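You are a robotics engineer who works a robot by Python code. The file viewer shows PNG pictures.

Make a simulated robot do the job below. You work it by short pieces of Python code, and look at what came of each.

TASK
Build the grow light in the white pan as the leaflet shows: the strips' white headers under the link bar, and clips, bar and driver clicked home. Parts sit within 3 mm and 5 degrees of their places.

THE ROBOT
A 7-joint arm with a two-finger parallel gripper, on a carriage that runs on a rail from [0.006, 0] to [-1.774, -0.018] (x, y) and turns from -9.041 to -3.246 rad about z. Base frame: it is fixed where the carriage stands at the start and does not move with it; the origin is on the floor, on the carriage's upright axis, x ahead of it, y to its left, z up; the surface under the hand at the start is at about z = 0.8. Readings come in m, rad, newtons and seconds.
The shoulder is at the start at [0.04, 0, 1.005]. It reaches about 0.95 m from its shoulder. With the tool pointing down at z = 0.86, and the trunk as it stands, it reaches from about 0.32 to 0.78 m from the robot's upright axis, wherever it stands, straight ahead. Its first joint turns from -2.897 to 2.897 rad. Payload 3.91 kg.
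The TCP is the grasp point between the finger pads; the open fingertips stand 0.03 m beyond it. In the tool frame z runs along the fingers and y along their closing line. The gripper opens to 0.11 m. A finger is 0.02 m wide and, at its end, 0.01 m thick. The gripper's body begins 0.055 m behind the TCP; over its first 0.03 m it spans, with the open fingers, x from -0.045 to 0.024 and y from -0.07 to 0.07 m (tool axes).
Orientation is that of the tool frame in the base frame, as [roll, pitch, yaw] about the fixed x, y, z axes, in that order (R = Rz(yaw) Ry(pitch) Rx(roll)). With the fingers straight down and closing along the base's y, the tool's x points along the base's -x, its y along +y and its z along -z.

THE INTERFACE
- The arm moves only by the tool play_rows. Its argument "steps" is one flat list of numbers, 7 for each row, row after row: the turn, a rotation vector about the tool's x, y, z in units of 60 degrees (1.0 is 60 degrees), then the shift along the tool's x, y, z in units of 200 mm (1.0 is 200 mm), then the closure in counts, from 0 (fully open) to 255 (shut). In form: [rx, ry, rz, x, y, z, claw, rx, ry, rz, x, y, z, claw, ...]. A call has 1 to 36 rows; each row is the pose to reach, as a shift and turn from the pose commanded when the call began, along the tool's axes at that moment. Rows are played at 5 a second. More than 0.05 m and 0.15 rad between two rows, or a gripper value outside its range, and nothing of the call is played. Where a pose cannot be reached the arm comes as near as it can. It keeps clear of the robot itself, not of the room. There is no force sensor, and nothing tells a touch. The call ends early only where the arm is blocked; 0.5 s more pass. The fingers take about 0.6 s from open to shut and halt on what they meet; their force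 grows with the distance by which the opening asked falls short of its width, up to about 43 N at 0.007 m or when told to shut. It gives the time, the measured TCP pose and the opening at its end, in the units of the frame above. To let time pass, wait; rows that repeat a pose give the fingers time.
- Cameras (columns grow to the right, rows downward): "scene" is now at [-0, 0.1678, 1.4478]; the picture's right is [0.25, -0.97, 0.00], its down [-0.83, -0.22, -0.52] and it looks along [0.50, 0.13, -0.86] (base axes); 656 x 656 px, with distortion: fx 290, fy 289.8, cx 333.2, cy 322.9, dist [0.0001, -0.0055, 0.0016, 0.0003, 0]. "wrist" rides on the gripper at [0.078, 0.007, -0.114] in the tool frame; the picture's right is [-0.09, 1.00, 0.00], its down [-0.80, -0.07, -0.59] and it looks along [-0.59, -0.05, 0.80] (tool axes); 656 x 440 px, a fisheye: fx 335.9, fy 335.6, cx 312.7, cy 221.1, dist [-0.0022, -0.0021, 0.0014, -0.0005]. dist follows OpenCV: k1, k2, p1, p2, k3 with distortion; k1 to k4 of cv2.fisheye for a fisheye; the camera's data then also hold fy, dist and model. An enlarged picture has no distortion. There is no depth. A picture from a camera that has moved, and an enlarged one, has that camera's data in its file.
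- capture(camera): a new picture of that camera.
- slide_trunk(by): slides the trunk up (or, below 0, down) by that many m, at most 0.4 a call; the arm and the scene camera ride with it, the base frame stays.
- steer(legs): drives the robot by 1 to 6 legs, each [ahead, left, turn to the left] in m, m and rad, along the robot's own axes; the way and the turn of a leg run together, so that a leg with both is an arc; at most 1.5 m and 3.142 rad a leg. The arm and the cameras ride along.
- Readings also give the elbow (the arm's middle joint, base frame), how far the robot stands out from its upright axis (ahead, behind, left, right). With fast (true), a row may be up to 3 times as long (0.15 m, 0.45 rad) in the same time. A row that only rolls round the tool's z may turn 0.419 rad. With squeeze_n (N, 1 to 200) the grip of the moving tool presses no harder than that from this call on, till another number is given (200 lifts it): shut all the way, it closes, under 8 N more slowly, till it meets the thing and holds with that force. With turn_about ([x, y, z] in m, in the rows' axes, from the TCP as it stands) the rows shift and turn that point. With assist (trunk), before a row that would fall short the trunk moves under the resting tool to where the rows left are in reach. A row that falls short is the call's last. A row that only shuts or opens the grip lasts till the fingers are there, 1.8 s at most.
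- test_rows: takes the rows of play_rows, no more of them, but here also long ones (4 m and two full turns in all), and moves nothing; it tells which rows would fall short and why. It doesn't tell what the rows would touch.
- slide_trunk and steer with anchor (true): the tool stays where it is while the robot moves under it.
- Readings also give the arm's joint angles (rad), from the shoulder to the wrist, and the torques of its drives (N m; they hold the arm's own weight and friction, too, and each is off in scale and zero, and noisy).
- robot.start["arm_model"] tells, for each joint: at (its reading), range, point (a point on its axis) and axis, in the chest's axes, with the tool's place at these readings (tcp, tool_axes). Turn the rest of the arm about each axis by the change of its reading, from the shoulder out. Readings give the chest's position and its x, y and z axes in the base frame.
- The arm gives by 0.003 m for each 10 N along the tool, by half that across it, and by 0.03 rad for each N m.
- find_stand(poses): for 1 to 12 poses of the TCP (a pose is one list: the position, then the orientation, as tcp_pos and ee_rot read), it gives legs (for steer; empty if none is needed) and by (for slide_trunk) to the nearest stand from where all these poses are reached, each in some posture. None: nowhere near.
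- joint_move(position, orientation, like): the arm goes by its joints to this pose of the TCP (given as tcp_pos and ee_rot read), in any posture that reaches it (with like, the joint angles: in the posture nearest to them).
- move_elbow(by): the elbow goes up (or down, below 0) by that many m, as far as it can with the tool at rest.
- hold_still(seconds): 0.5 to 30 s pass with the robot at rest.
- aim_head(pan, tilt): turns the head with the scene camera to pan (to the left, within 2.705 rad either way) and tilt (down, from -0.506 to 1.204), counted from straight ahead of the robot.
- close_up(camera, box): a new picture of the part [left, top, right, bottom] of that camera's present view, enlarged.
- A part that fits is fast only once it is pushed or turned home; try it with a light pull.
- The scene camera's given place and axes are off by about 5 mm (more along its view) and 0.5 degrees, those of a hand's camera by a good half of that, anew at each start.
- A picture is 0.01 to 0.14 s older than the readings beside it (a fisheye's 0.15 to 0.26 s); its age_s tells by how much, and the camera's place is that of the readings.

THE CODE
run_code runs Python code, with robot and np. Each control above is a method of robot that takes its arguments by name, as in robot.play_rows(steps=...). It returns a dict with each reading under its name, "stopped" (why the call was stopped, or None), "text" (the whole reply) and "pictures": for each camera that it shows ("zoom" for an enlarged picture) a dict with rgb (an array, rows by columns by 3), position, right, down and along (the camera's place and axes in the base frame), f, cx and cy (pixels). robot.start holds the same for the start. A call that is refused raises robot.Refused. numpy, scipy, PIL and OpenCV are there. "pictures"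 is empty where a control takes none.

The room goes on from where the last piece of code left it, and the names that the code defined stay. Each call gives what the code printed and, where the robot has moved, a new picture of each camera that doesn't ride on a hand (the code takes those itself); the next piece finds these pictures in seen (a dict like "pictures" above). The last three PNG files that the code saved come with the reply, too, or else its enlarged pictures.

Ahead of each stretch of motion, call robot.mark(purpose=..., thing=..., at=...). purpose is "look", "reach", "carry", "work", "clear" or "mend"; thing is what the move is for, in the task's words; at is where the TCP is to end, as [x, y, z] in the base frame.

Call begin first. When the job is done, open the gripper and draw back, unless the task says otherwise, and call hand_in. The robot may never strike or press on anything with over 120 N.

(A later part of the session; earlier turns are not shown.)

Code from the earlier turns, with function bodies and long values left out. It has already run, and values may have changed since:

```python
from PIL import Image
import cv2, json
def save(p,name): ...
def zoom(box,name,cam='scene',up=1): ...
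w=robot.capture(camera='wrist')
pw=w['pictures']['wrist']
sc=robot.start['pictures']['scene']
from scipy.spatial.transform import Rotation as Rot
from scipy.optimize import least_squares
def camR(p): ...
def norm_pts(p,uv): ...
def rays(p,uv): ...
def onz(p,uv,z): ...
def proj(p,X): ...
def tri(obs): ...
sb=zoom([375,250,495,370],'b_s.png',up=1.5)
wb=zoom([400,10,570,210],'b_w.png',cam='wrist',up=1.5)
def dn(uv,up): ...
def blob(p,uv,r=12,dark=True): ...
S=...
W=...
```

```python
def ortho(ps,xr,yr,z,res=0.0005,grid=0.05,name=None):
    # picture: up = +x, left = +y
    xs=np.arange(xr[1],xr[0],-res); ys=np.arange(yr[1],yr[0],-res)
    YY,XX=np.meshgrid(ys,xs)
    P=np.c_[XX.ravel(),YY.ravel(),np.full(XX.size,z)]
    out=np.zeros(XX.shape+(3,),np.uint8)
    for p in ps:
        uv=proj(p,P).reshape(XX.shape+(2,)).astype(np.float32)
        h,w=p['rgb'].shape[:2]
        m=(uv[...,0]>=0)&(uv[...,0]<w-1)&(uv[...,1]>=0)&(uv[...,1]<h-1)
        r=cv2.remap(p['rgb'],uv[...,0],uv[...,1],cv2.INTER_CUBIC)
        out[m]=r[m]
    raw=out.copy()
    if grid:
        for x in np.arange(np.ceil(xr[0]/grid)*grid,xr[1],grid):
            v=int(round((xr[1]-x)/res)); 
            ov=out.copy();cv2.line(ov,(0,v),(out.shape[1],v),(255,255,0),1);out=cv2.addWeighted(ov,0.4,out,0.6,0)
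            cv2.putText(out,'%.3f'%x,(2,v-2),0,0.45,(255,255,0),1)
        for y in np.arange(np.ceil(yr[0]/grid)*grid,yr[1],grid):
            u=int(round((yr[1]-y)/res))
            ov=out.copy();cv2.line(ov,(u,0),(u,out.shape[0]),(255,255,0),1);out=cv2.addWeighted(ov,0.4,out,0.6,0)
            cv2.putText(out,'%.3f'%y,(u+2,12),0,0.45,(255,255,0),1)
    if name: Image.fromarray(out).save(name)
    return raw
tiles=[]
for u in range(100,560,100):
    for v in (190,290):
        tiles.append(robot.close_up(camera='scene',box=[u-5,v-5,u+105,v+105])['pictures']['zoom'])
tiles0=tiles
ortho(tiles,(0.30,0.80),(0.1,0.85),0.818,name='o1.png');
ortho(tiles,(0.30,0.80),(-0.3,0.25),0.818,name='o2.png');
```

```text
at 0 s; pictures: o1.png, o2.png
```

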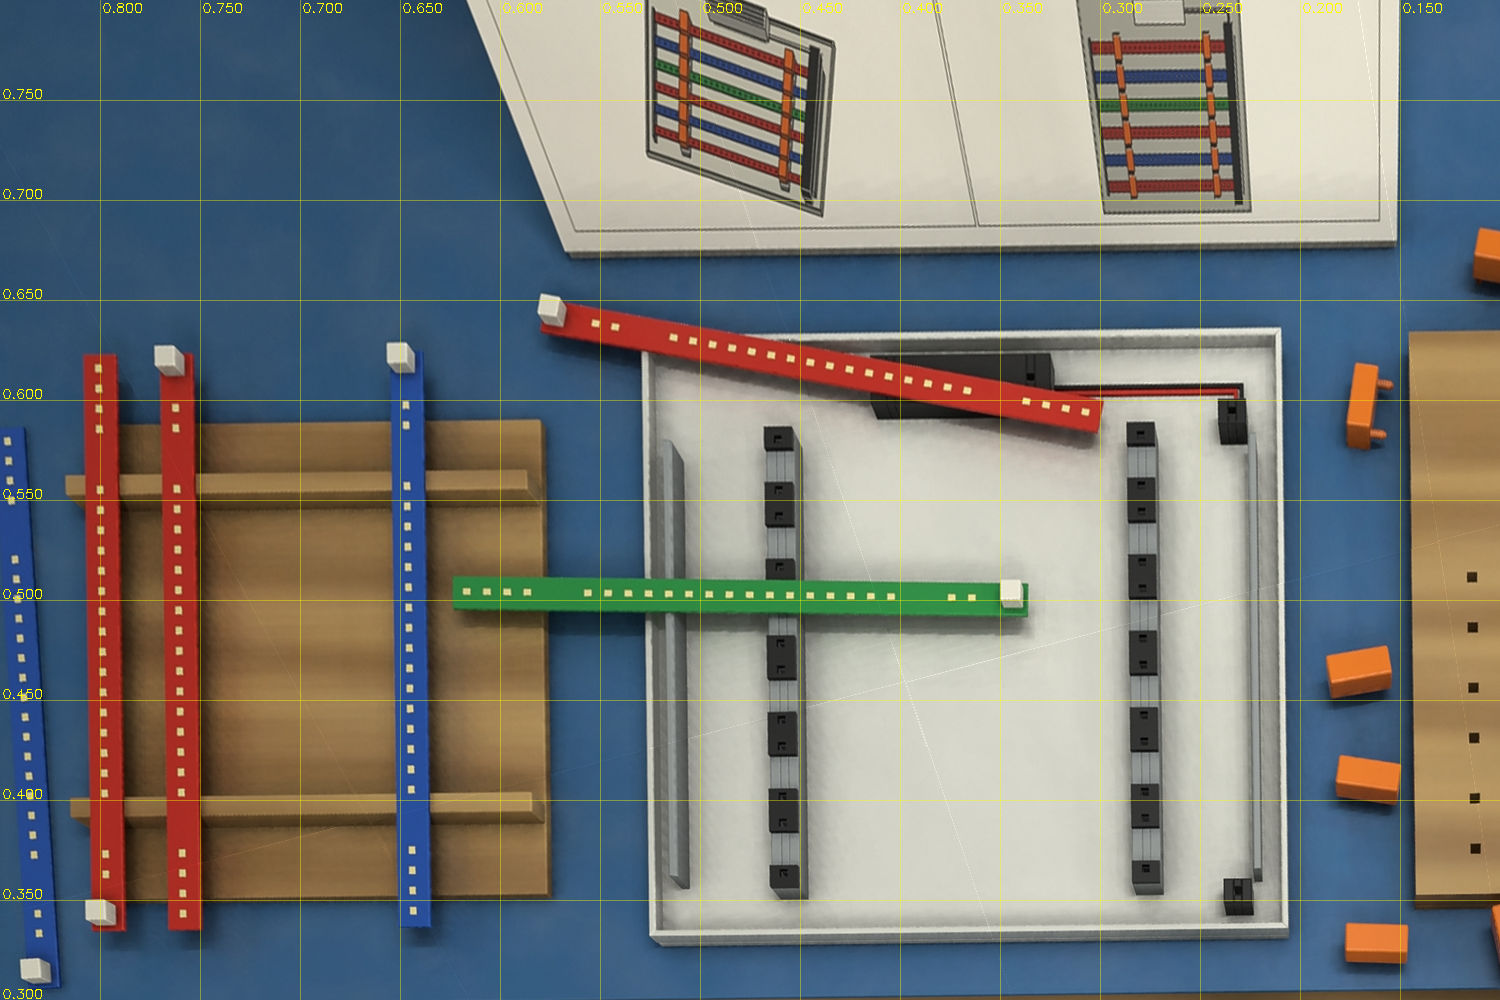

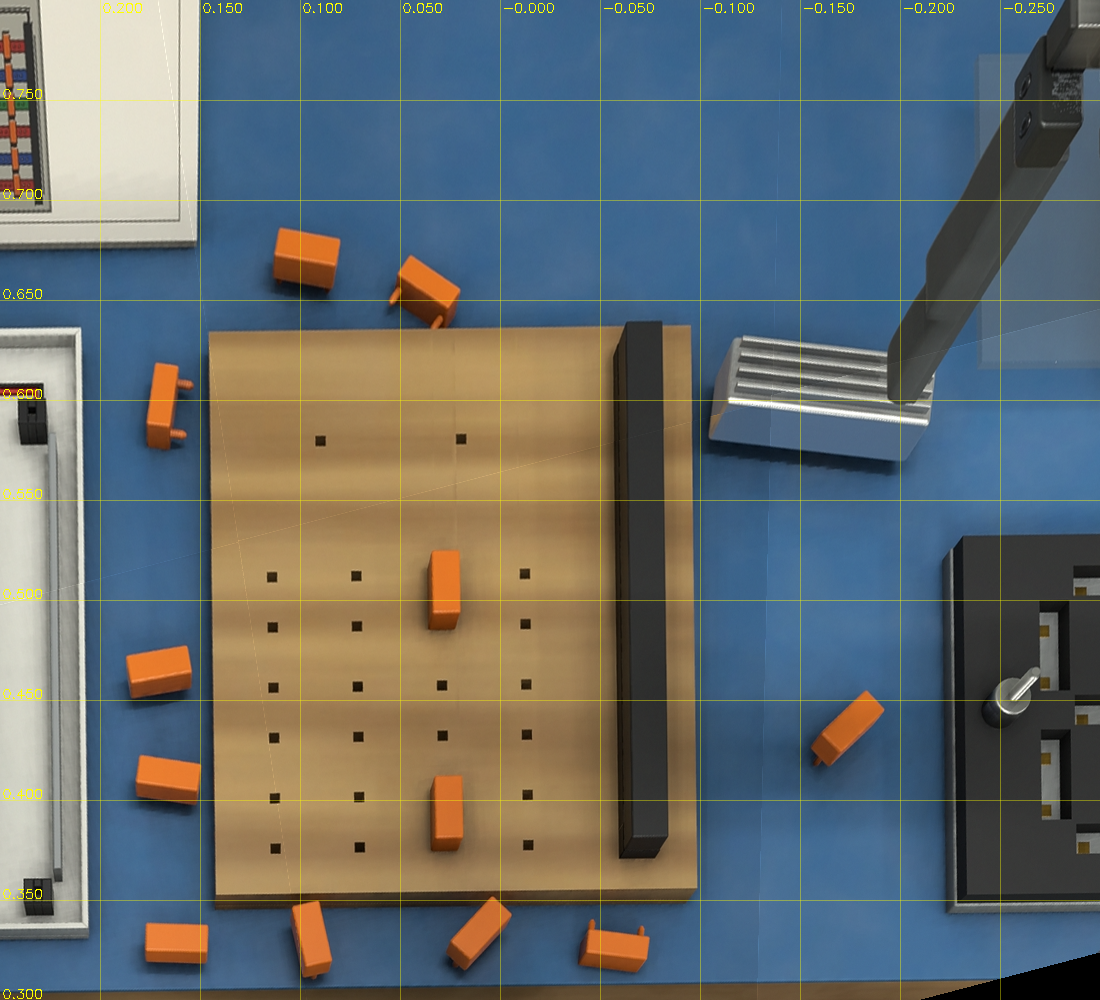

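```python
sc=robot.start['pictures']['scene']
lz=robot.close_up(camera='scene',box=[260,105,425,250])['pictures']['zoom']
BL=onz(lz,(26,516),0.803);BR=onz(lz,(538,600),0.803)
print('leaf bottom',BL,BR)
def f(t):
    a=lz['position']+rays(lz,(28,63))[0]*t[0]; b=lz['position']+rays(lz,(644,137))[0]*t[1]
    return np.r_[(a-BL)-(b-BR)]
r=least_squares(f,[0.9,0.8]);print(r.fun)
print(lz['position']+rays(lz,(28,63))[0]*r.x[0],lz['position']+rays(lz,(644,137))[0]*r.x[1])
print('table corners',onz(sc,(115,296),0.80),onz(sc,(209,176),0.80),onz(sc,(560,400),0.8))
print('wall base',onz(sc,(213,395),0.0),onz(sc,(85,640),0.0),onz(sc,(150,515),0.0))
for uv in [(345,427),(325,435),(292,560),(400,440),(333,545),(430,505)]:
    print(uv,onz(sc,uv,0.846).round(3))
AM=robot.start['arm_model']
q0=np.array(AM['at']);PT=np.array(AM['point']);AX=np.array(AM['axis']);AX/=np.linalg.norm(AX,axis=1,keepdims=True)
RNG=np.array(AM['range']);TCP0=np.array(AM['tcp']);TR0=np.array(AM['tool_axes']).T
def fk(q,base=(0,0,0,1.006),full=False):
    R=np.eye(3);t=np.zeros(3);pts=[];axs=[]
    for i in range(7):
        pts.append(R@PT[i]+t);axs.append(R@AX[i])
        Ri=Rot.from_rotvec(AX[i]*(q[i]-q0[i])).as_matrix()
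        t=R@(PT[i]-Ri@PT[i])+t;R=R@Ri
    B=Rot.from_euler('z',base[2]).as_matrix();b=np.array([base[0],base[1],base[3]])
    P=B@(R@TCP0+t)+b;Rt=B@R@TR0
    if full: return P,Rt,np.array(pts)@B.T+b,np.array(axs)@B.T
    return P,Rt
P,Rt,pts,axs=fk(np.zeros(7),full=True);print(P,pts.round(4),axs.round(3))
```

```text
leaf bottom [0.68527559 0.57467685 0.803     ] [0.69663837 0.15120875 0.803     ]
[7.14112566e-04 1.19961068e-05 1.58869420e-03]
[0.83565461 0.57636679 1.06909046] [0.84630327 0.15288668 1.06750177]
table corners [0.30964088 0.87515394 0.8       ] [0.88753051 0.88670404 0.8       ] [ 0.31274936 -0.27788656  0.8       ]
wall base [0.27800355 0.87116954 0.        ] [-0.64994444  0.91005217  0.        ] [-0.2533769  0.8920343  0.       ]
(345, 427) [0.123 0.176 0.846]
(325, 435) [0.099 0.21  0.846]
(292, 560) [-0.1    0.211  0.846]
(400, 440) [0.127 0.067 0.846]
(333, 545) [-0.064  0.151  0.846]
(430, 505) [0.034 0.001 0.846]
[4.00538850e-02 2.01414819e-05 1.95101150e+00] [[ 0.04    0.      0.846 ]
 [ 0.04    0.      1.006 ]
 [ 0.04   -0.      1.12  ]
 [ 0.0778 -0.      1.386 ]
 [ 0.04   -0.      1.5012]
 [ 0.04    0.      1.746 ]
 [ 0.04    0.      1.816 ]] [[ 0.  0. -1.]
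 [-0.  1.  0.]
 [ 0.  0.  1.]
 [ 0.  1.  0.]
 [ 0.  0.  1.]
 [ 0.  1. -0.]
 [-0.  0.  1.]]
at 0 s; pictures: 028_zoom.png
```

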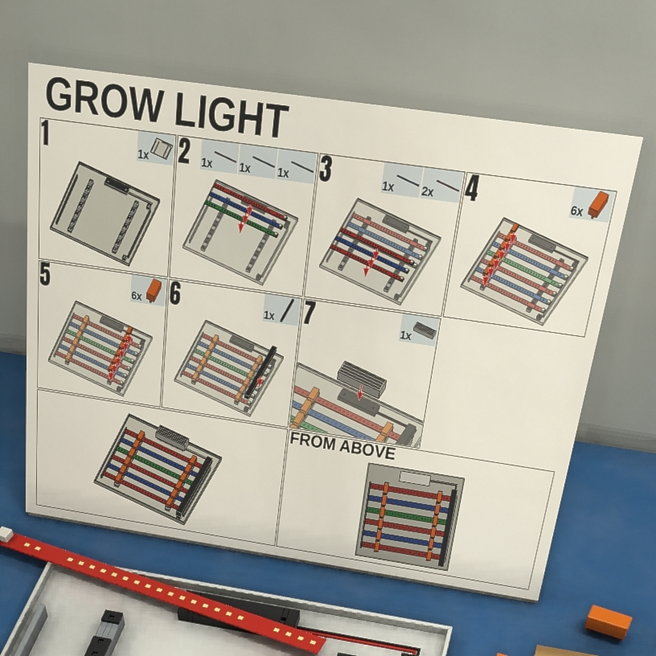

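```python
STATE={'r':robot.start}
def eeR(r): return Rot.from_euler('xyz',r['ee_rot']).as_matrix()
def zoom_at(full,cam,X,half):
    uv=proj(full,np.array(X,float))
    h,w=full['rgb'].shape[:2]
    u=min(max(uv[0],half),w-half);v=min(max(uv[1],half),h-half)
    z=robot.close_up(camera=cam,box=[int(u-half),int(v-half),int(u+half),int(v+half)])
    return z['pictures']['zoom']
def wrist():
    w=robot.capture(camera='wrist'); return w['pictures']['wrist']
w=robot.capture(camera='wrist');print(w.keys());print(w['text'])
print(repr(robot.start['tcp_pos']),repr(robot.start['ee_rot']),repr(pw['position']))
R=eeR(robot.start);print(R.T@(pw['position']-robot.start['tcp_pos']),R.T@camR(pw))
HOLES={}
for k in S:
    HOLES[k]=tri([(sb,blob(sb,dn(S[k],1.5))),(wb,blob(wb,dn(W[k],1.5),r=14))])[0]
wt0=[]
for X in [(0.40,0.09,0.814),(0.40,0.0,0.814),(0.48,0.09,0.814),(0.48,0.0,0.814),(0.58,0.09,0.814),(0.38,0.26,0.818),(0.47,0.27,0.818),(0.56,0.26,0.818),(0.33,0.0,0.81),(0.33,0.12,0.81),(0.43,-0.17,0.81),(0.59,-0.15,0.82),(0.38,-0.07,0.82),(0.6,-0.07,0.82),(0.44,0.17,0.82)]:
    wt0.append(zoom_at(pw,'wrist',X,55))
Image.fromarray(np.vstack([np.hstack([wt0[5]['rgb'],wt0[6]['rgb']]),np.hstack([wt0[7]['rgb'],wt0[11]['rgb']])])).save('a.png')
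print([ (t['f'],t['rgb'].shape) for t in wt0])
```

```text
dict_keys(['stopped', 'text', 'taken', 'pictures'])
taken
[0.4276, -0.1449, 1.0376] [-3.141, 0.0, -3.141] array([ 0.3498, -0.1383,  1.1519])
[ 0.07779607  0.00657837 -0.11430392] [[-0.08859033 -0.80005784 -0.59336908]
 [ 0.9960472  -0.07172714 -0.05187564]
 [-0.00109031 -0.5955576   0.80323089]]
[(878.7, (656, 656, 3)), (1185.1, (656, 656, 3)), (1109.8, (656, 656, 3)), (1465.4, (656, 656, 3)), (1349.6, (656, 656, 3)), (372.0, (656, 656, 3)), (328.0, (656, 656, 3)), (778.5, (656, 656, 3)), (1187.0, (656, 656, 3)), (739.0, (656, 656, 3)), (1611.8, (656, 656, 3)), (1960.3, (656, 656, 3)), (1358.3, (656, 656, 3)), (1872.8, (656, 656, 3)), (724.0, (656, 656, 3))]
at 0 s; pictures: a.png
```

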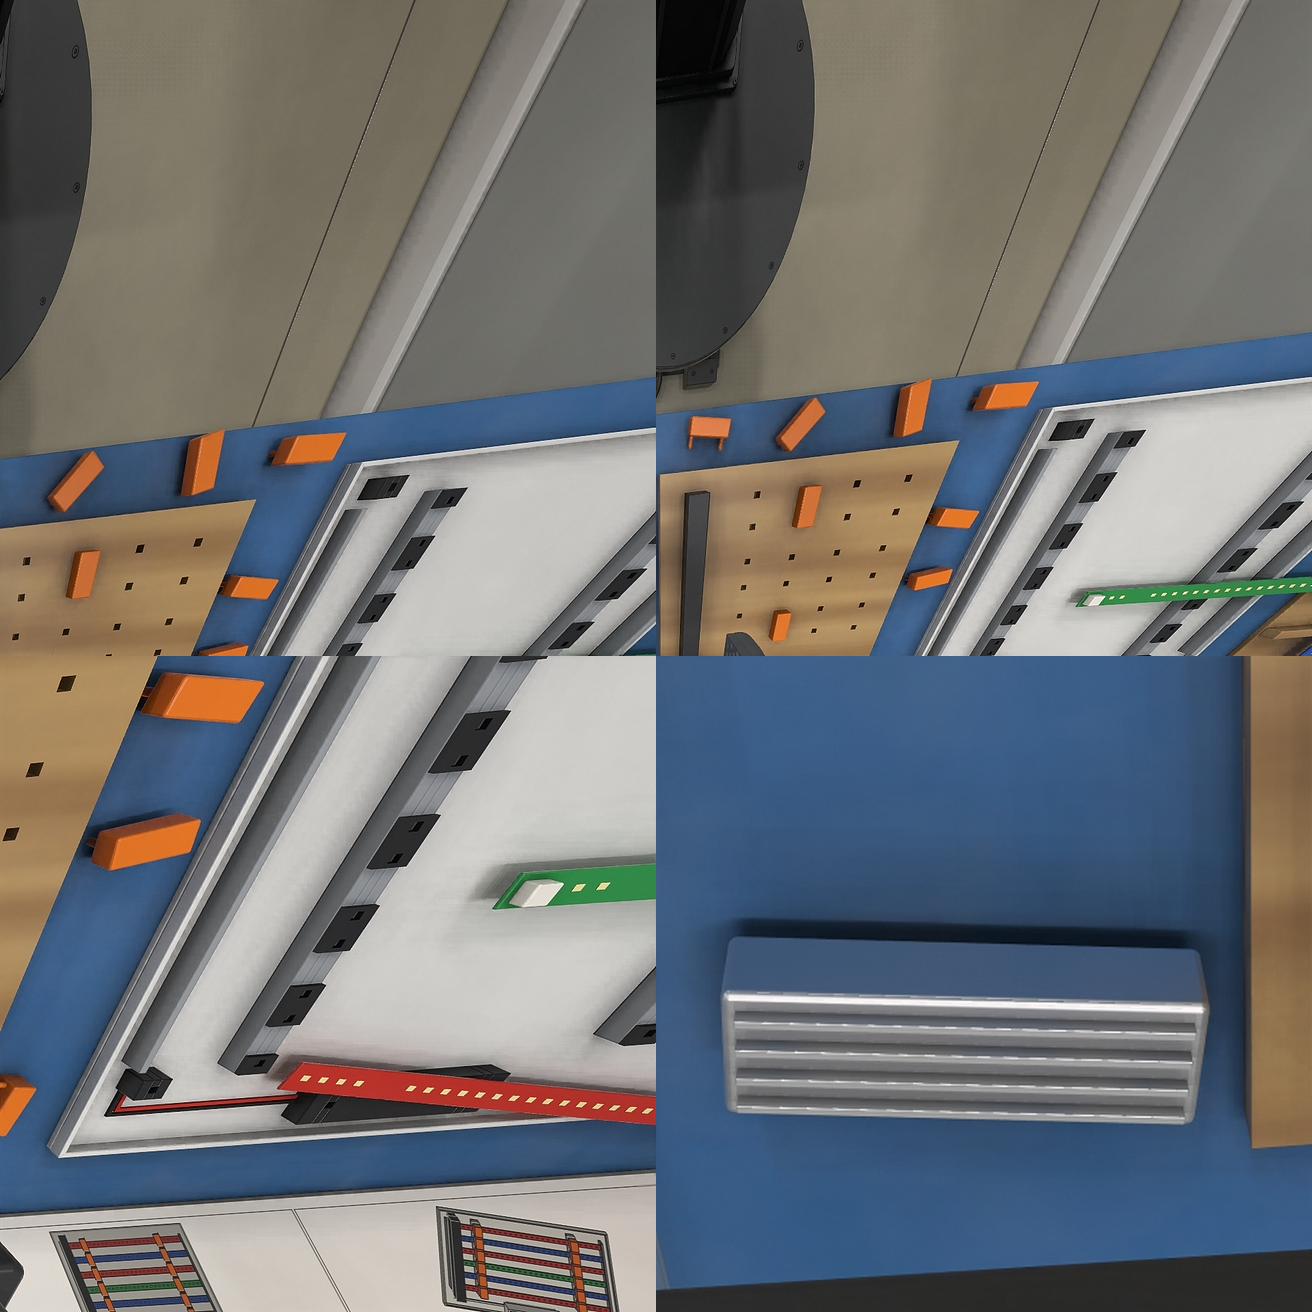

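```python
robot.mark(purpose='reach',thing='green strip',at=[0.412,0.185,1.038])
r=robot.steer(legs=[[0,0,0.75]])
print(r['text']);STATE['r']=r
pw1=wrist();r1=r
Image.fromarray(pw1['rgb']).resize((1312,880),Image.LANCZOS).save('w.png')
```

```text
t: 2.5
tcp_pos: [0.4094, 0.1896, 1.0362]
ee_rot: [3.142, -0.002, -2.38]
grip_width: 0.1101
joint angles: [0.216, 0.108, -0.152, 1.953, 0.017, 1.08, -0.377]
joint torques: [-0.23, -11.9, -0.8, -7.89, 0.07, -0.05, -0.03]
elbow: [0.0997, 0.0618, 1.3762]
trunk travel left (down, up): [-0.45, 0.14]
robot x, y, heading: [0.0029, -0.0013, 0.759]
stands out: [0.481, 1.531, 1.438, 0.233]
chest position: [-0.0003, 0.0005, 1.006]
chest axes: [[0.7245, 0.6893, 0.0], [-0.6893, 0.7245, 0.0], [0.0, 0.0, 1.0]]
head pan, tilt: [0.257, 1.028]
at 2 s; pictures: scene, w.png
```

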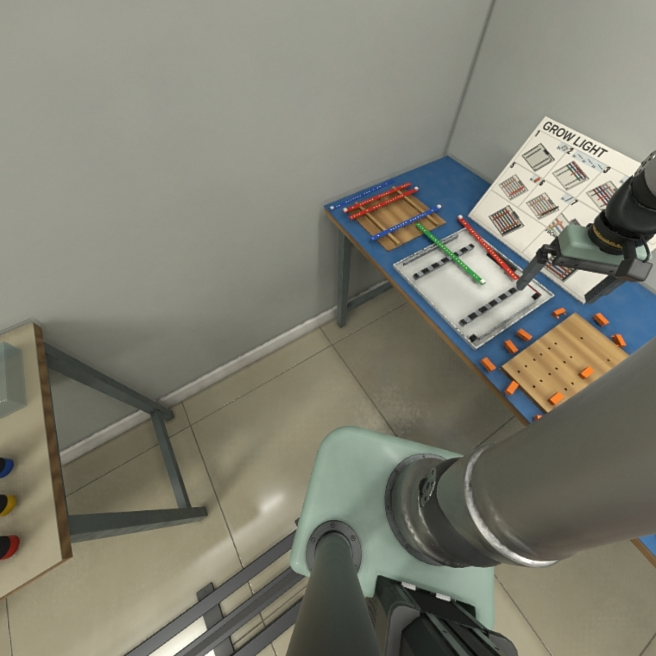

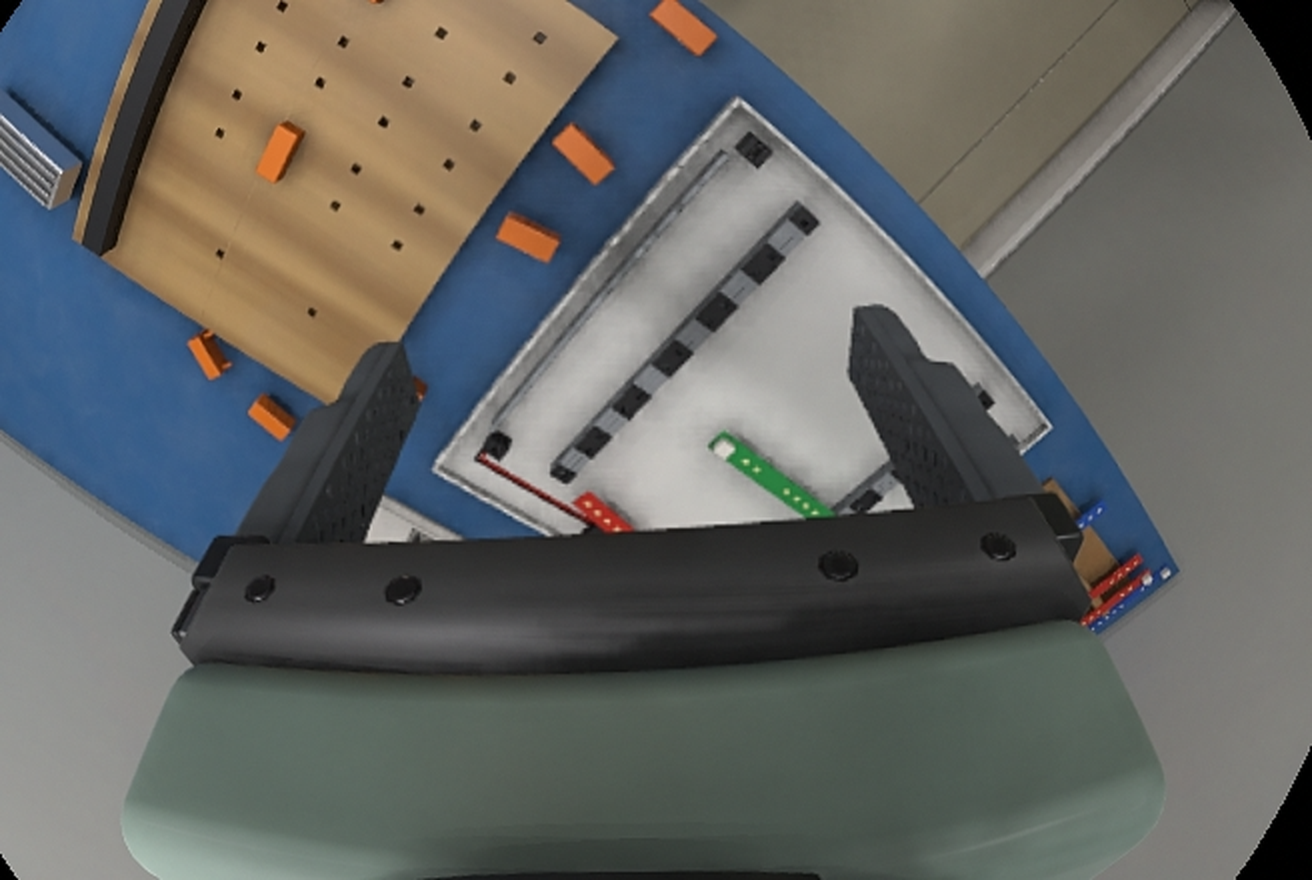

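```python
wt1=[]
for X in [(0.40,0.09,0.814),(0.46,0.03,0.814),(0.49,0.09,0.814),(0.58,0.06,0.814),(0.375,0.255,0.818),(0.45,0.27,0.818),(0.56,0.26,0.818),(0.33,0.16,0.81),(0.43,0.17,0.82),(0.655,0.07,0.81),(0.5,0.37,0.82),(0.6,0.32,0.82),(0.6,-0.1,0.82)]:
    wt1.append(zoom_at(pw1,'wrist',X,55))
def grid(ims,name,n=2,up=1):
    ims=[i['rgb'] if isinstance(i,dict) else i for i in ims]
    while len(ims)%n: ims.append(np.zeros_like(ims[0]))
    g=np.vstack([np.hstack(ims[i:i+n]) for i in range(0,len(ims),n)])
    im=Image.fromarray(g)
    if up!=1: im=im.resize((int(im.width*up),int(im.height*up)),Image.LANCZOS)
    im.save(name)
grid([wt1[4],wt1[5],wt1[6],wt1[9]],'a.png')
sc1=seen['scene']
st1=[zoom_at(sc1,'scene',X,55) for X in [(0.45,0.05,0.814),(0.45,0.28,0.818),(0.47,0.46,0.818),(0.47,0.72,0.818)]]
grid(st1,'b.png')
```

```text
at 2 s; pictures: a.png, b.png
```

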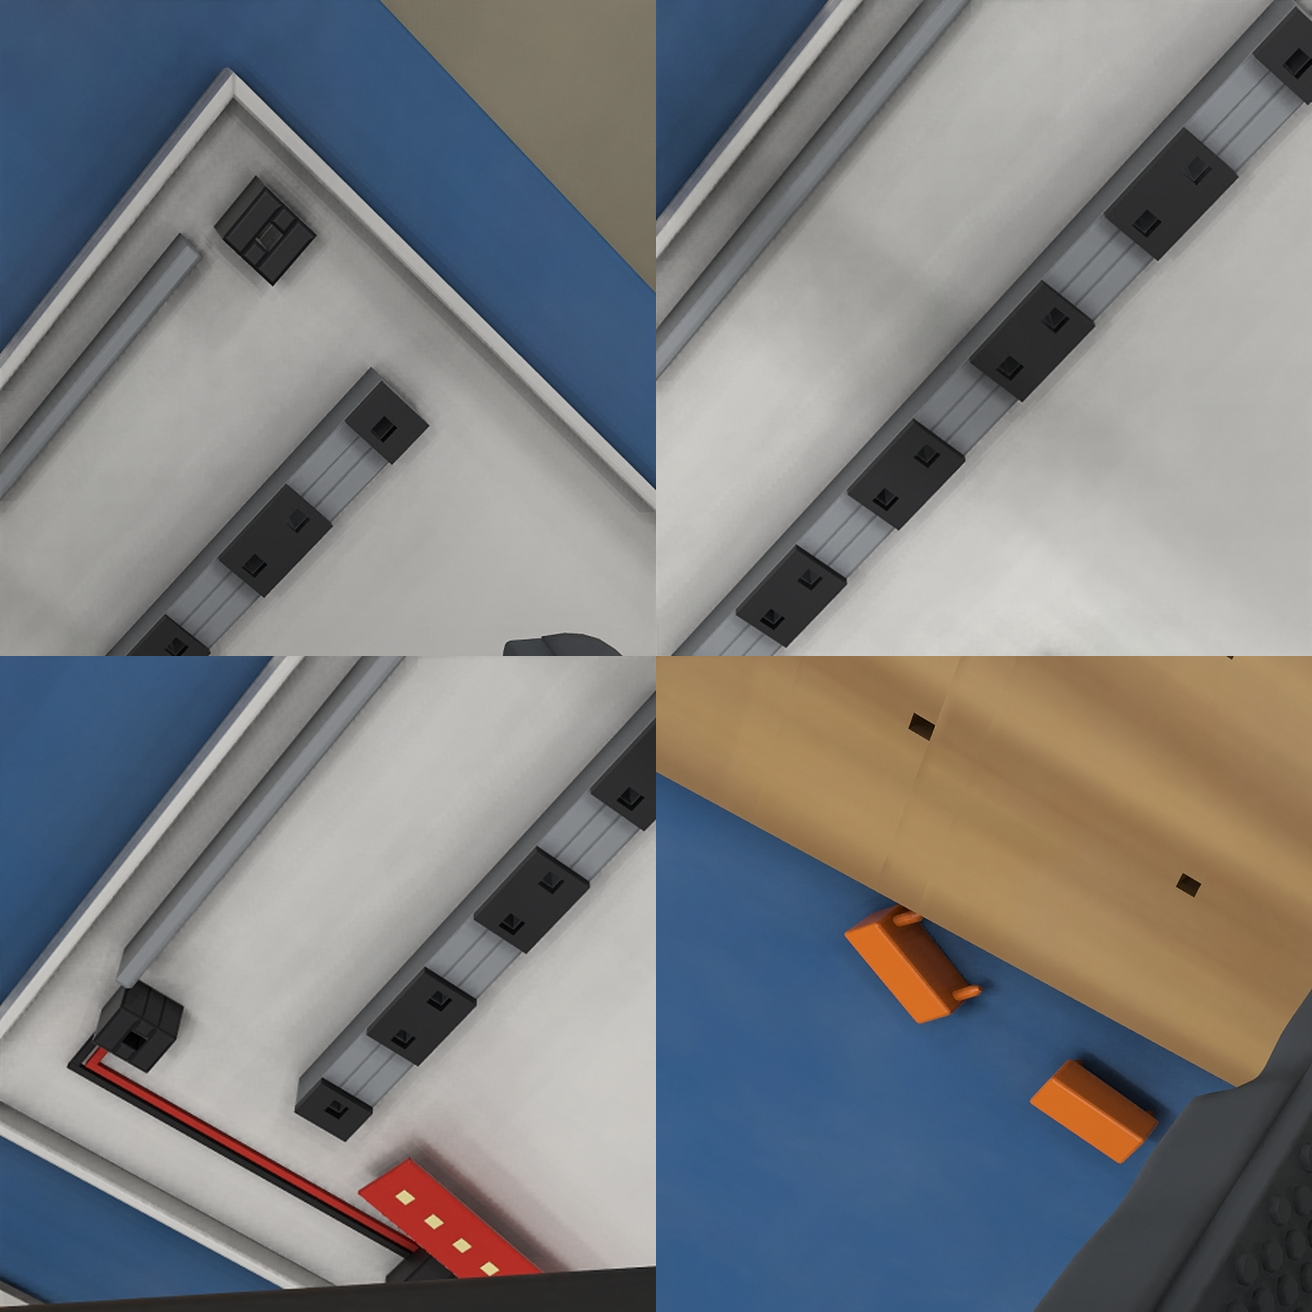

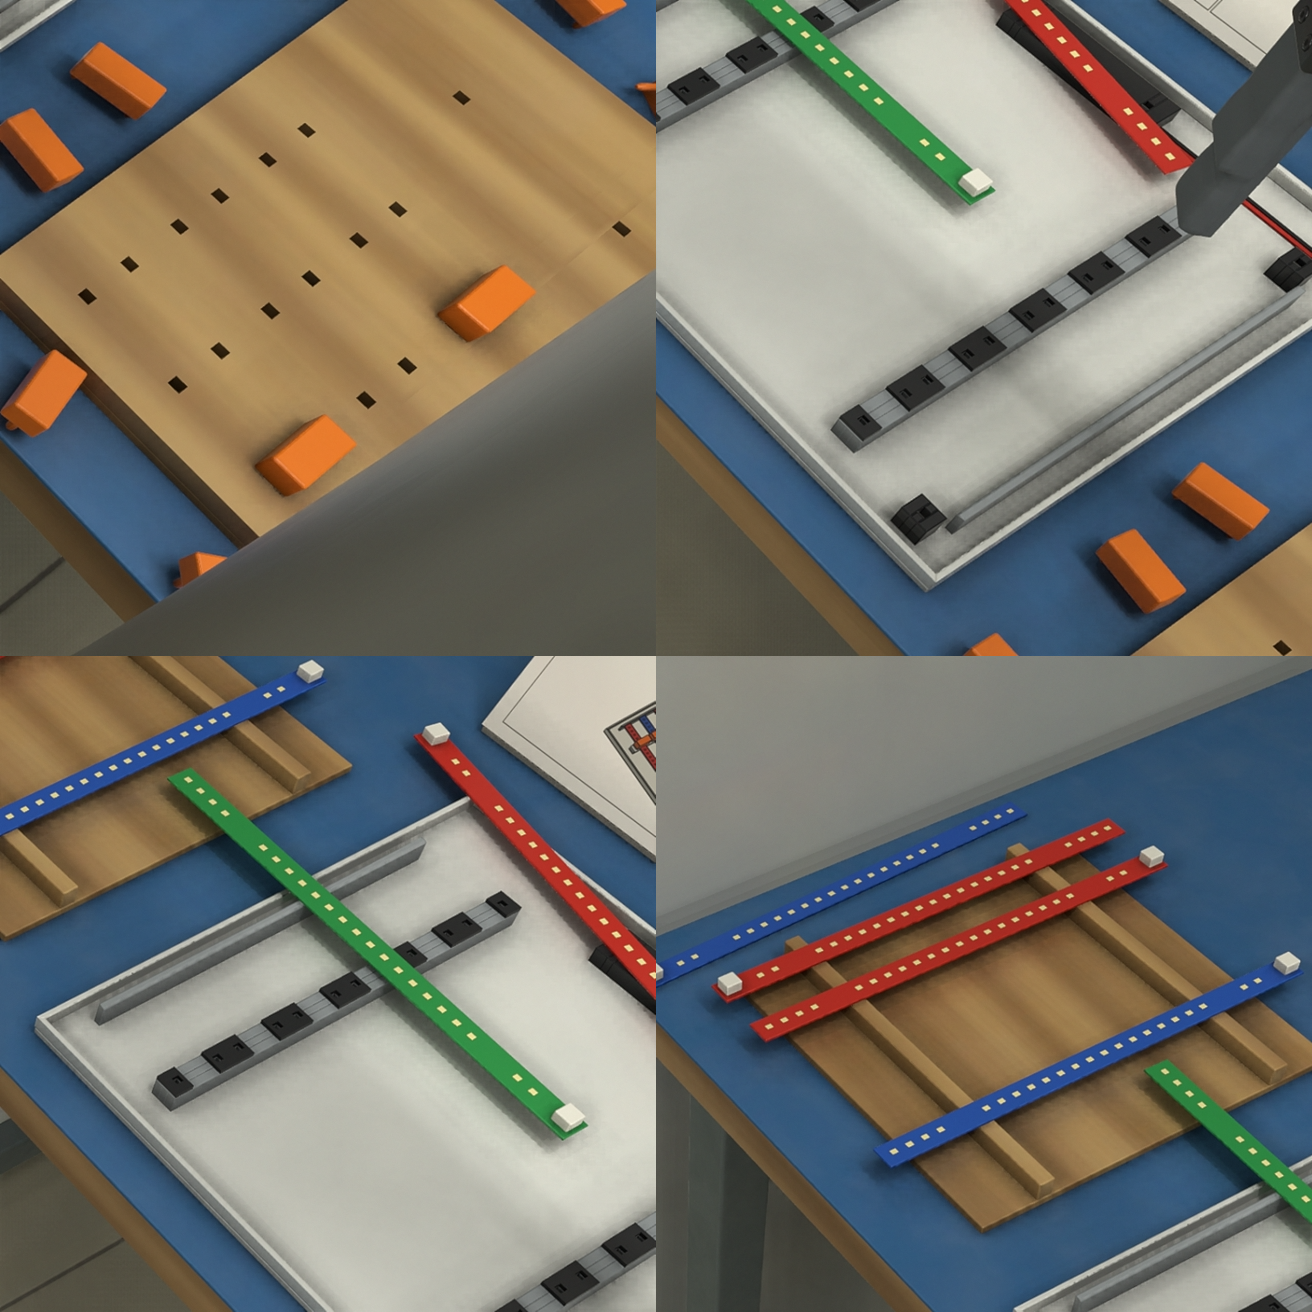

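```python
from scipy import ndimage as ndi
R0=np.diag([-1.,1.,-1.])
def Rof(psi,phi=0,rho=0): return Rot.from_euler('ZXY',[psi,rho,-phi]).as_matrix()@R0
def ang_of(R,near=0):
    a=Rot.from_matrix(R@R0).as_euler('ZXY'); psi=a[0]+2*np.pi*np.round((near-a[0])/(2*np.pi))
    return np.array([psi,-a[2],a[1]])
def meas(r=None,near=None):
    r=r or STATE['r'];R=eeR(r)
    return np.r_[np.array(r['tcp_pos'])+0.03*R[:,2],ang_of(R,CMD[3] if near is None else near)]
def tcp_of(p): return np.array(p[:3])-0.03*Rof(*p[3:6])[:,2]
def cnt(w): return float(np.clip(255*(1-w/0.11),0,255))
CMD=meas(near=0.75); CW=0.11
def plan(wps,win=0.36):
    # wps: (pose6 of the fingertips, opening or None, speed)
    cur=np.r_[CMD,CW];T=[0];P=[cur]
    for p,w,v in wps:
        nx=np.r_[np.array(p,float),cur[6] if w is None else w]
        d=max(np.linalg.norm(nx[:3]-cur[:3]),np.linalg.norm(tcp_of(nx)-tcp_of(cur)))
        a=np.linalg.norm(nx[3:6]-cur[3:6])
        T.append(T[-1]+max(d/v,a/0.70,0.02));P.append(nx);cur=nx
    T=np.array(T);P=np.array(P)
    n=max(int(np.ceil((T[-1]+win)/0.2-0.25)),1)
    tot=T[-1]+win; ts=(np.arange(1,n+1))*tot/n
    off=np.linspace(-win,0,41)
    out=np.array([[np.interp(t+off,T,P[:,k]).mean() for k in range(7)] for t in ts])
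    out[-1]=P[-1]
    return out
def rows_of(tr,frm=None):
    frm=CMD if frm is None else frm
    Rc=Rof(*frm[3:6]);pc=tcp_of(frm);rows=[]
    for p in tr:
        rv=Rot.from_matrix(Rc.T@Rof(*p[3:6])).as_rotvec()/(np.pi/3)
        rows+=list(rv)+list(Rc.T@(tcp_of(p)-pc)/0.2)+[cnt(p[6])]
    return [float(x) for x in rows]
LOG=[]
def play(tr,quiet=False,**kw):
    global CMD,CW
    tr=np.array(tr)
    for i in range(0,len(tr),36):
        part=tr[i:i+36]
        r=robot.play_rows(steps=rows_of(part),**kw);STATE['r']=r
        CMD=part[-1][:6].copy();CW=part[-1][6]
        LOG.append((CMD.copy(),meas(),r))
        if r['stopped'] or 'short' in r['text']: print('!!',r['stopped'],r['text']);break
    m=meas()
    if not quiet: print('t %.1f rows %d cmd'%(r['t'],len(tr)),CMD.round(4),'meas-cmd mm',((m-CMD)[:3]*1000).round(1),'mrad',((m-CMD)[3:]*1000).round(1),'grip',r['grip_width'],'q',r['joint angles'],'tau',r['joint torques'])
    return r
def go(wps,win=0.36,**kw): return play(plan(wps,win),**kw)
def test(wps,win=0.36):
    tr=plan(wps,win)
    if len(tr)>36: tr=tr[np.unique(np.linspace(0,len(tr)-1,36).round().astype(int))]
    return robot.test_rows(steps=rows_of(tr))['text']
# ---- calibration
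VIEWS={}  # name -> dict(kind, pos, R, obs{feature: normalized xy}, sig)
def add_view(name,kind,p): VIEWS[name]=dict(kind=kind,pos=np.array(p['position']),R=camR(p),obs={},d=np.zeros(6))
CAL={'w':np.zeros(6),'s':np.zeros(6)}
def orth(R):
    u,s,vt=np.linalg.svd(R);return u@vt
def corr_pose(pos,R,c,d=None):
    R=orth(R)
    p=pos+R@c[:3];R2=R@Rot.from_rotvec(c[3:]).as_matrix()
    if d is not None: p=p+d[:3];R2=Rot.from_rotvec(d[3:]).as_matrix()@R2
    return p,R2
def fix(p,kind,view=None):
    q=dict(p);pos,R=corr_pose(np.array(p['position']),camR(p),CAL[kind],VIEWS[view]['d'] if view else None)
    q['position']=pos;q['right'],q['down'],q['along']=R.T
    return q
def dark_blobs(t):
    g=t['rgb'].astype(float)[...,0]
    bg=ndi.median_filter(g[::4,::4],size=21);bg=cv2.resize(bg,g.shape[::-1])
    m=(g<0.55*bg)&(bg>100)
    L,n=ndi.label(m);out=[]
    for i,s in enumerate(ndi.find_objects(L)):
        a=(L[s]==i+1).sum();h=s[0].stop-s[0].start;w=s[1].stop-s[1].start
        if a<40 or a>3000 or a<0.4*h*w or max(h,w)>2*min(h,w): continue
        if s[0].start<3 or s[1].start<3 or s[0].stop>g.shape[0]-3 or s[1].stop>g.shape[1]-3: continue
        sl=(slice(s[0].start-2,s[0].stop+2),slice(s[1].start-2,s[1].stop+2))
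        wgt=np.clip((0.8-g[sl]/bg[sl])/0.25,0,1);yy,xx=np.mgrid[sl]
        out.append([(wgt*xx).sum()/wgt.sum(),(wgt*yy).sum()/wgt.sum()])
    return np.array(out).reshape(-1,2)
PTS={('h'+k):v.copy() for k,v in HOLES.items()}
PTS['hd5']=np.array([0.5176,-0.0123,0.816]);PTS['he1']=np.array([0.5855,0.0195,0.816])
def match(view,tiles,det,prefix,tol):
    V=VIEWS[view];acc={}
    for t in tiles:
        tt=fix(t,V['kind'],view);B=det(t)
        if not len(B): continue
        for k,X in PTS.items():
            if not k.startswith(prefix): continue
            dep=(X-tt['position'])@tt['along']
            if dep<0.03: continue
            e=np.linalg.norm(B-proj(tt,X),axis=1);j=e.argmin()
            if e[j]*dep/t['f']<tol: acc.setdefault(k,[]).append((t['f'],norm_pts(t,B[j])[0]))
    for k,l in acc.items(): V['obs'][k]=max(l,key=lambda a:a[0])[1]
    return len(acc)
add_view('S0','s',sc);add_view('S1','s',sc1);add_view('W0','w',pw);add_view('W1','w',pw1)
TILES={'S0':tiles0,'S1':st1,'W0':wt0,'W1':wt1}
for v in TILES: print(v,match(v,TILES[v],dark_blobs,'h',0.011))
from scipy.sparse import lil_matrix
def BA(verbose=True,sp=0.0005,sr=0.001):
    vs=list(VIEWS);ks=[k for k in PTS if sum(k in VIEWS[v]['obs'] for v in vs)>=2];ki={k:i for i,k in enumerate(ks)}
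    x0=np.r_[CAL['w'],CAL['s'],np.concatenate([VIEWS[v]['d'] for v in vs]),np.concatenate([PTS[k] for k in ks])]
    o=12+6*len(vs)
    idx={v:[ki[k] for k in VIEWS[v]['obs'] if k in ki] for v in vs}
    ob={v:np.array([VIEWS[v]['obs'][k] for k in VIEWS[v]['obs'] if k in ki]).reshape(-1,2) for v in vs}
    def res(x,split=False):
        X=x[o:].reshape(-1,3);out=[x[:6]/np.array([.003,.003,.004,.005,.005,.005]),x[6:12]/np.array([.005,.005,.008,.009,.009,.009])];per={}
        for i,v in enumerate(vs):
            V=VIEWS[v];d=x[12+6*i:18+6*i]
            out.append(d/np.array([sp]*3+[sr]*3))
            p,R=corr_pose(V['pos'],V['R'],x[:6] if V['kind']=='w' else x[6:12],d)
            c=(X[idx[v]]-p)@R;c=c/np.linalg.norm(c,axis=1,keepdims=True)
            u=np.c_[ob[v],np.ones(len(ob[v]))];u/=np.linalg.norm(u,axis=1,keepdims=True)
            e=np.cross(c,u);per[v]=e
            out.append((e/(0.0005 if V['kind']=='w' else 0.0003)).ravel())
        return per if split else np.concatenate(out)
    r=least_squares(res,x0,x_scale=0.001,loss='soft_l1',f_scale=2.0)
    x=r.x;CAL['w']=x[:6];CAL['s']=x[6:12]
    for i,v in enumerate(vs): VIEWS[v]['d']=x[12+6*i:18+6*i]
    for k in ks: PTS[k]=x[o+3*ki[k]:o+3*ki[k]+3]
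    if verbose:
        cov=np.linalg.inv(r.jac.T@r.jac);sd=np.sqrt(np.diag(cov))
        print('w',(CAL['w']*1000).round(2),'+-',(sd[:6]*1000).round(2));print('s',(CAL['s']*1000).round(2),'+-',(sd[6:12]*1000).round(2))
        per=res(x,True)
        for v in vs: print(v,len(idx[v]),'rms mrad %.2f'%(np.sqrt((per[v]**2).sum(1).mean())*1000 if len(idx[v]) else 0),(VIEWS[v]['d']*1000).round(2))
BA()
for k in ['ha0','ha5','hb0','hd0','hd4','he0','he1']: print(k,PTS[k].round(4))
```

```text
S0 22
S1 16
W0 20
W1 19
w [-0.57  0.07 -0.32  1.63  1.27 -2.01] +- [1.81 2.63 3.82 3.02 2.83 3.31]
s [ 1.24 -4.22  8.36 -0.17  0.76  3.05] +- [2.31 2.74 3.23 3.12 3.   3.64]
S0 22 rms mrad 0.04 [ 0.11  0.25 -0.02  0.74 -0.24  0.19]
S1 16 rms mrad 0.06 [ 0.13 -0.22  0.02 -0.7  -0.29 -0.23]
W0 20 rms mrad 0.07 [-0.1  -0.33 -0.07 -0.28  0.08 -0.33]
W1 19 rms mrad 0.07 [-0.13  0.3   0.07  0.21  0.18  0.43]
ha0 [0.3831 0.1136 0.814 ]
ha5 [0.5182 0.115  0.8143]
hb0 [0.3835 0.0716 0.8141]
hd0 [ 0.3842 -0.0124  0.8141]
hd4 [ 0.4943 -0.0113  0.8144]
he0 [0.5859 0.0905 0.8145]
he1 [0.5865 0.0205 0.8146]
at 2 s; pictures: none, as the robot has not moved
```

```python
robot.mark(purpose='reach',thing='green strip',at=[0.50,0.478,0.845])
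H=np.pi/2
r=go([([0.48,0.345,0.95,H,0,0],0.036,0.22)])
pw2=wrist();add_view('W2','w',pw2)
Image.fromarray(pw2['rgb']).resize((1312,880),Image.LANCZOS).save('w.png')
print(r['text'])
```

```text
t 4.4 rows 8 cmd [0.48   0.345  0.95   1.5708 0.     0.    ] meas-cmd mm [0.7 0.9 1.7] mrad [ 0.8  5.  -2.6] grip 0.036 q [0.171, 0.499, 0.033, 1.553, -0.017, 1.086, -0.944] tau [-0.69, -19.61, -0.39, -7.39, 0.05, -0.14, 0.09]
t: 4.4
tcp_pos: [0.4806, 0.3457, 0.9817]
ee_rot: [-3.139, 0.005, -1.57]
grip_width: 0.036
joint angles: [0.171, 0.499, 0.033, 1.553, -0.017, 1.086, -0.944]
joint torques: [-0.69, -19.61, -0.39, -7.39, 0.05, -0.14, 0.09]
elbow: [0.2038, 0.1538, 1.3211]
joints allow a turn about the tool's z of: [4.712, -2.793]
trunk travel left (down, up): [-0.45, 0.14]
robot x, y, heading: [0.0029, -0.0013, 0.759]
stands out: [0.643, 1.531, 1.439, 0.233]
chest position: [-0.0003, 0.0006, 1.006]
chest axes: [[0.7243, 0.6895, -0.0001], [-0.6895, 0.7243, -0.0001], [0.0, 0.0001, 1.0]]
head pan, tilt: [0.257, 1.028]
at 4 s; pictures: scene, w.png
```

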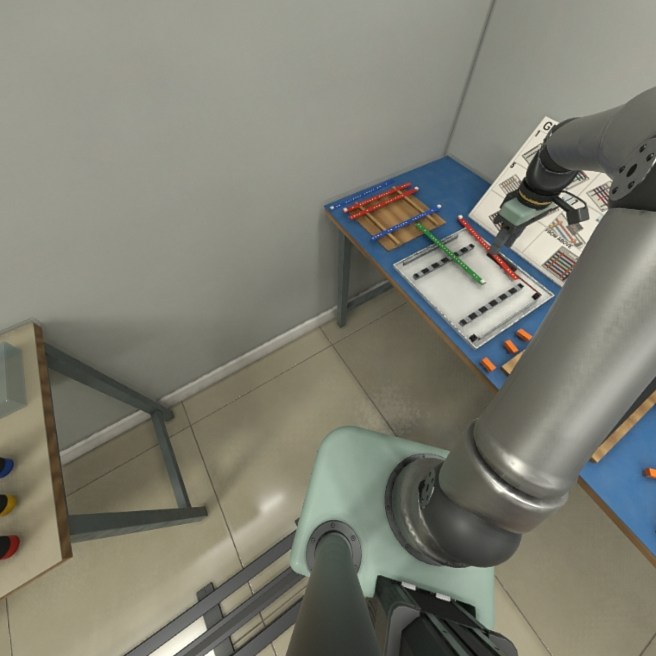

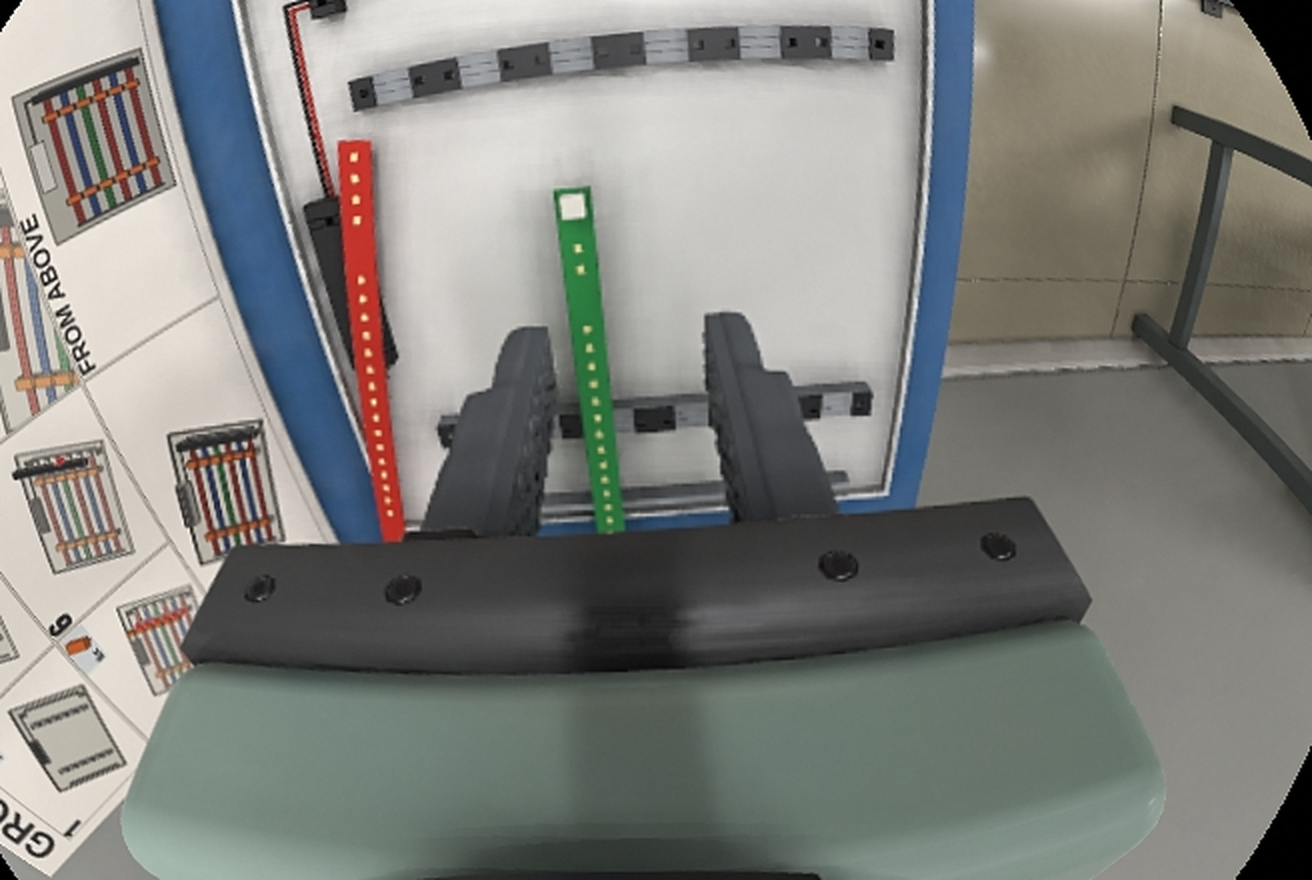

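```python
wt2=[zoom_at(pw2,'wrist',X,55) for X in [(0.56,0.275,0.815),(0.48,0.275,0.815),(0.40,0.275,0.815),(0.5,0.37,0.82),(0.5,0.47,0.82),(0.60,0.35,0.82),(0.61,0.43,0.82),(0.38,0.46,0.82),(0.59,0.24,0.82),(0.36,0.24,0.82)]]
TILES['W2']=wt2
grid([wt2[1],wt2[3],wt2[4],wt2[5]],'a.png')
ft=robot.close_up(camera='wrist',box=[240,130,400,290])['pictures']['zoom'];FT2=ft
grid([ft],'b.png',n=1,up=2)
sc2=seen['scene']
st2=[zoom_at(sc2,'scene',X,55) for X in [(0.5,0.3,0.818),(0.55,0.46,0.818),(0.45,0.46,0.818),(0.47,0.72,0.818)]]
```

```text
at 4 s; pictures: a.png, b.png
```

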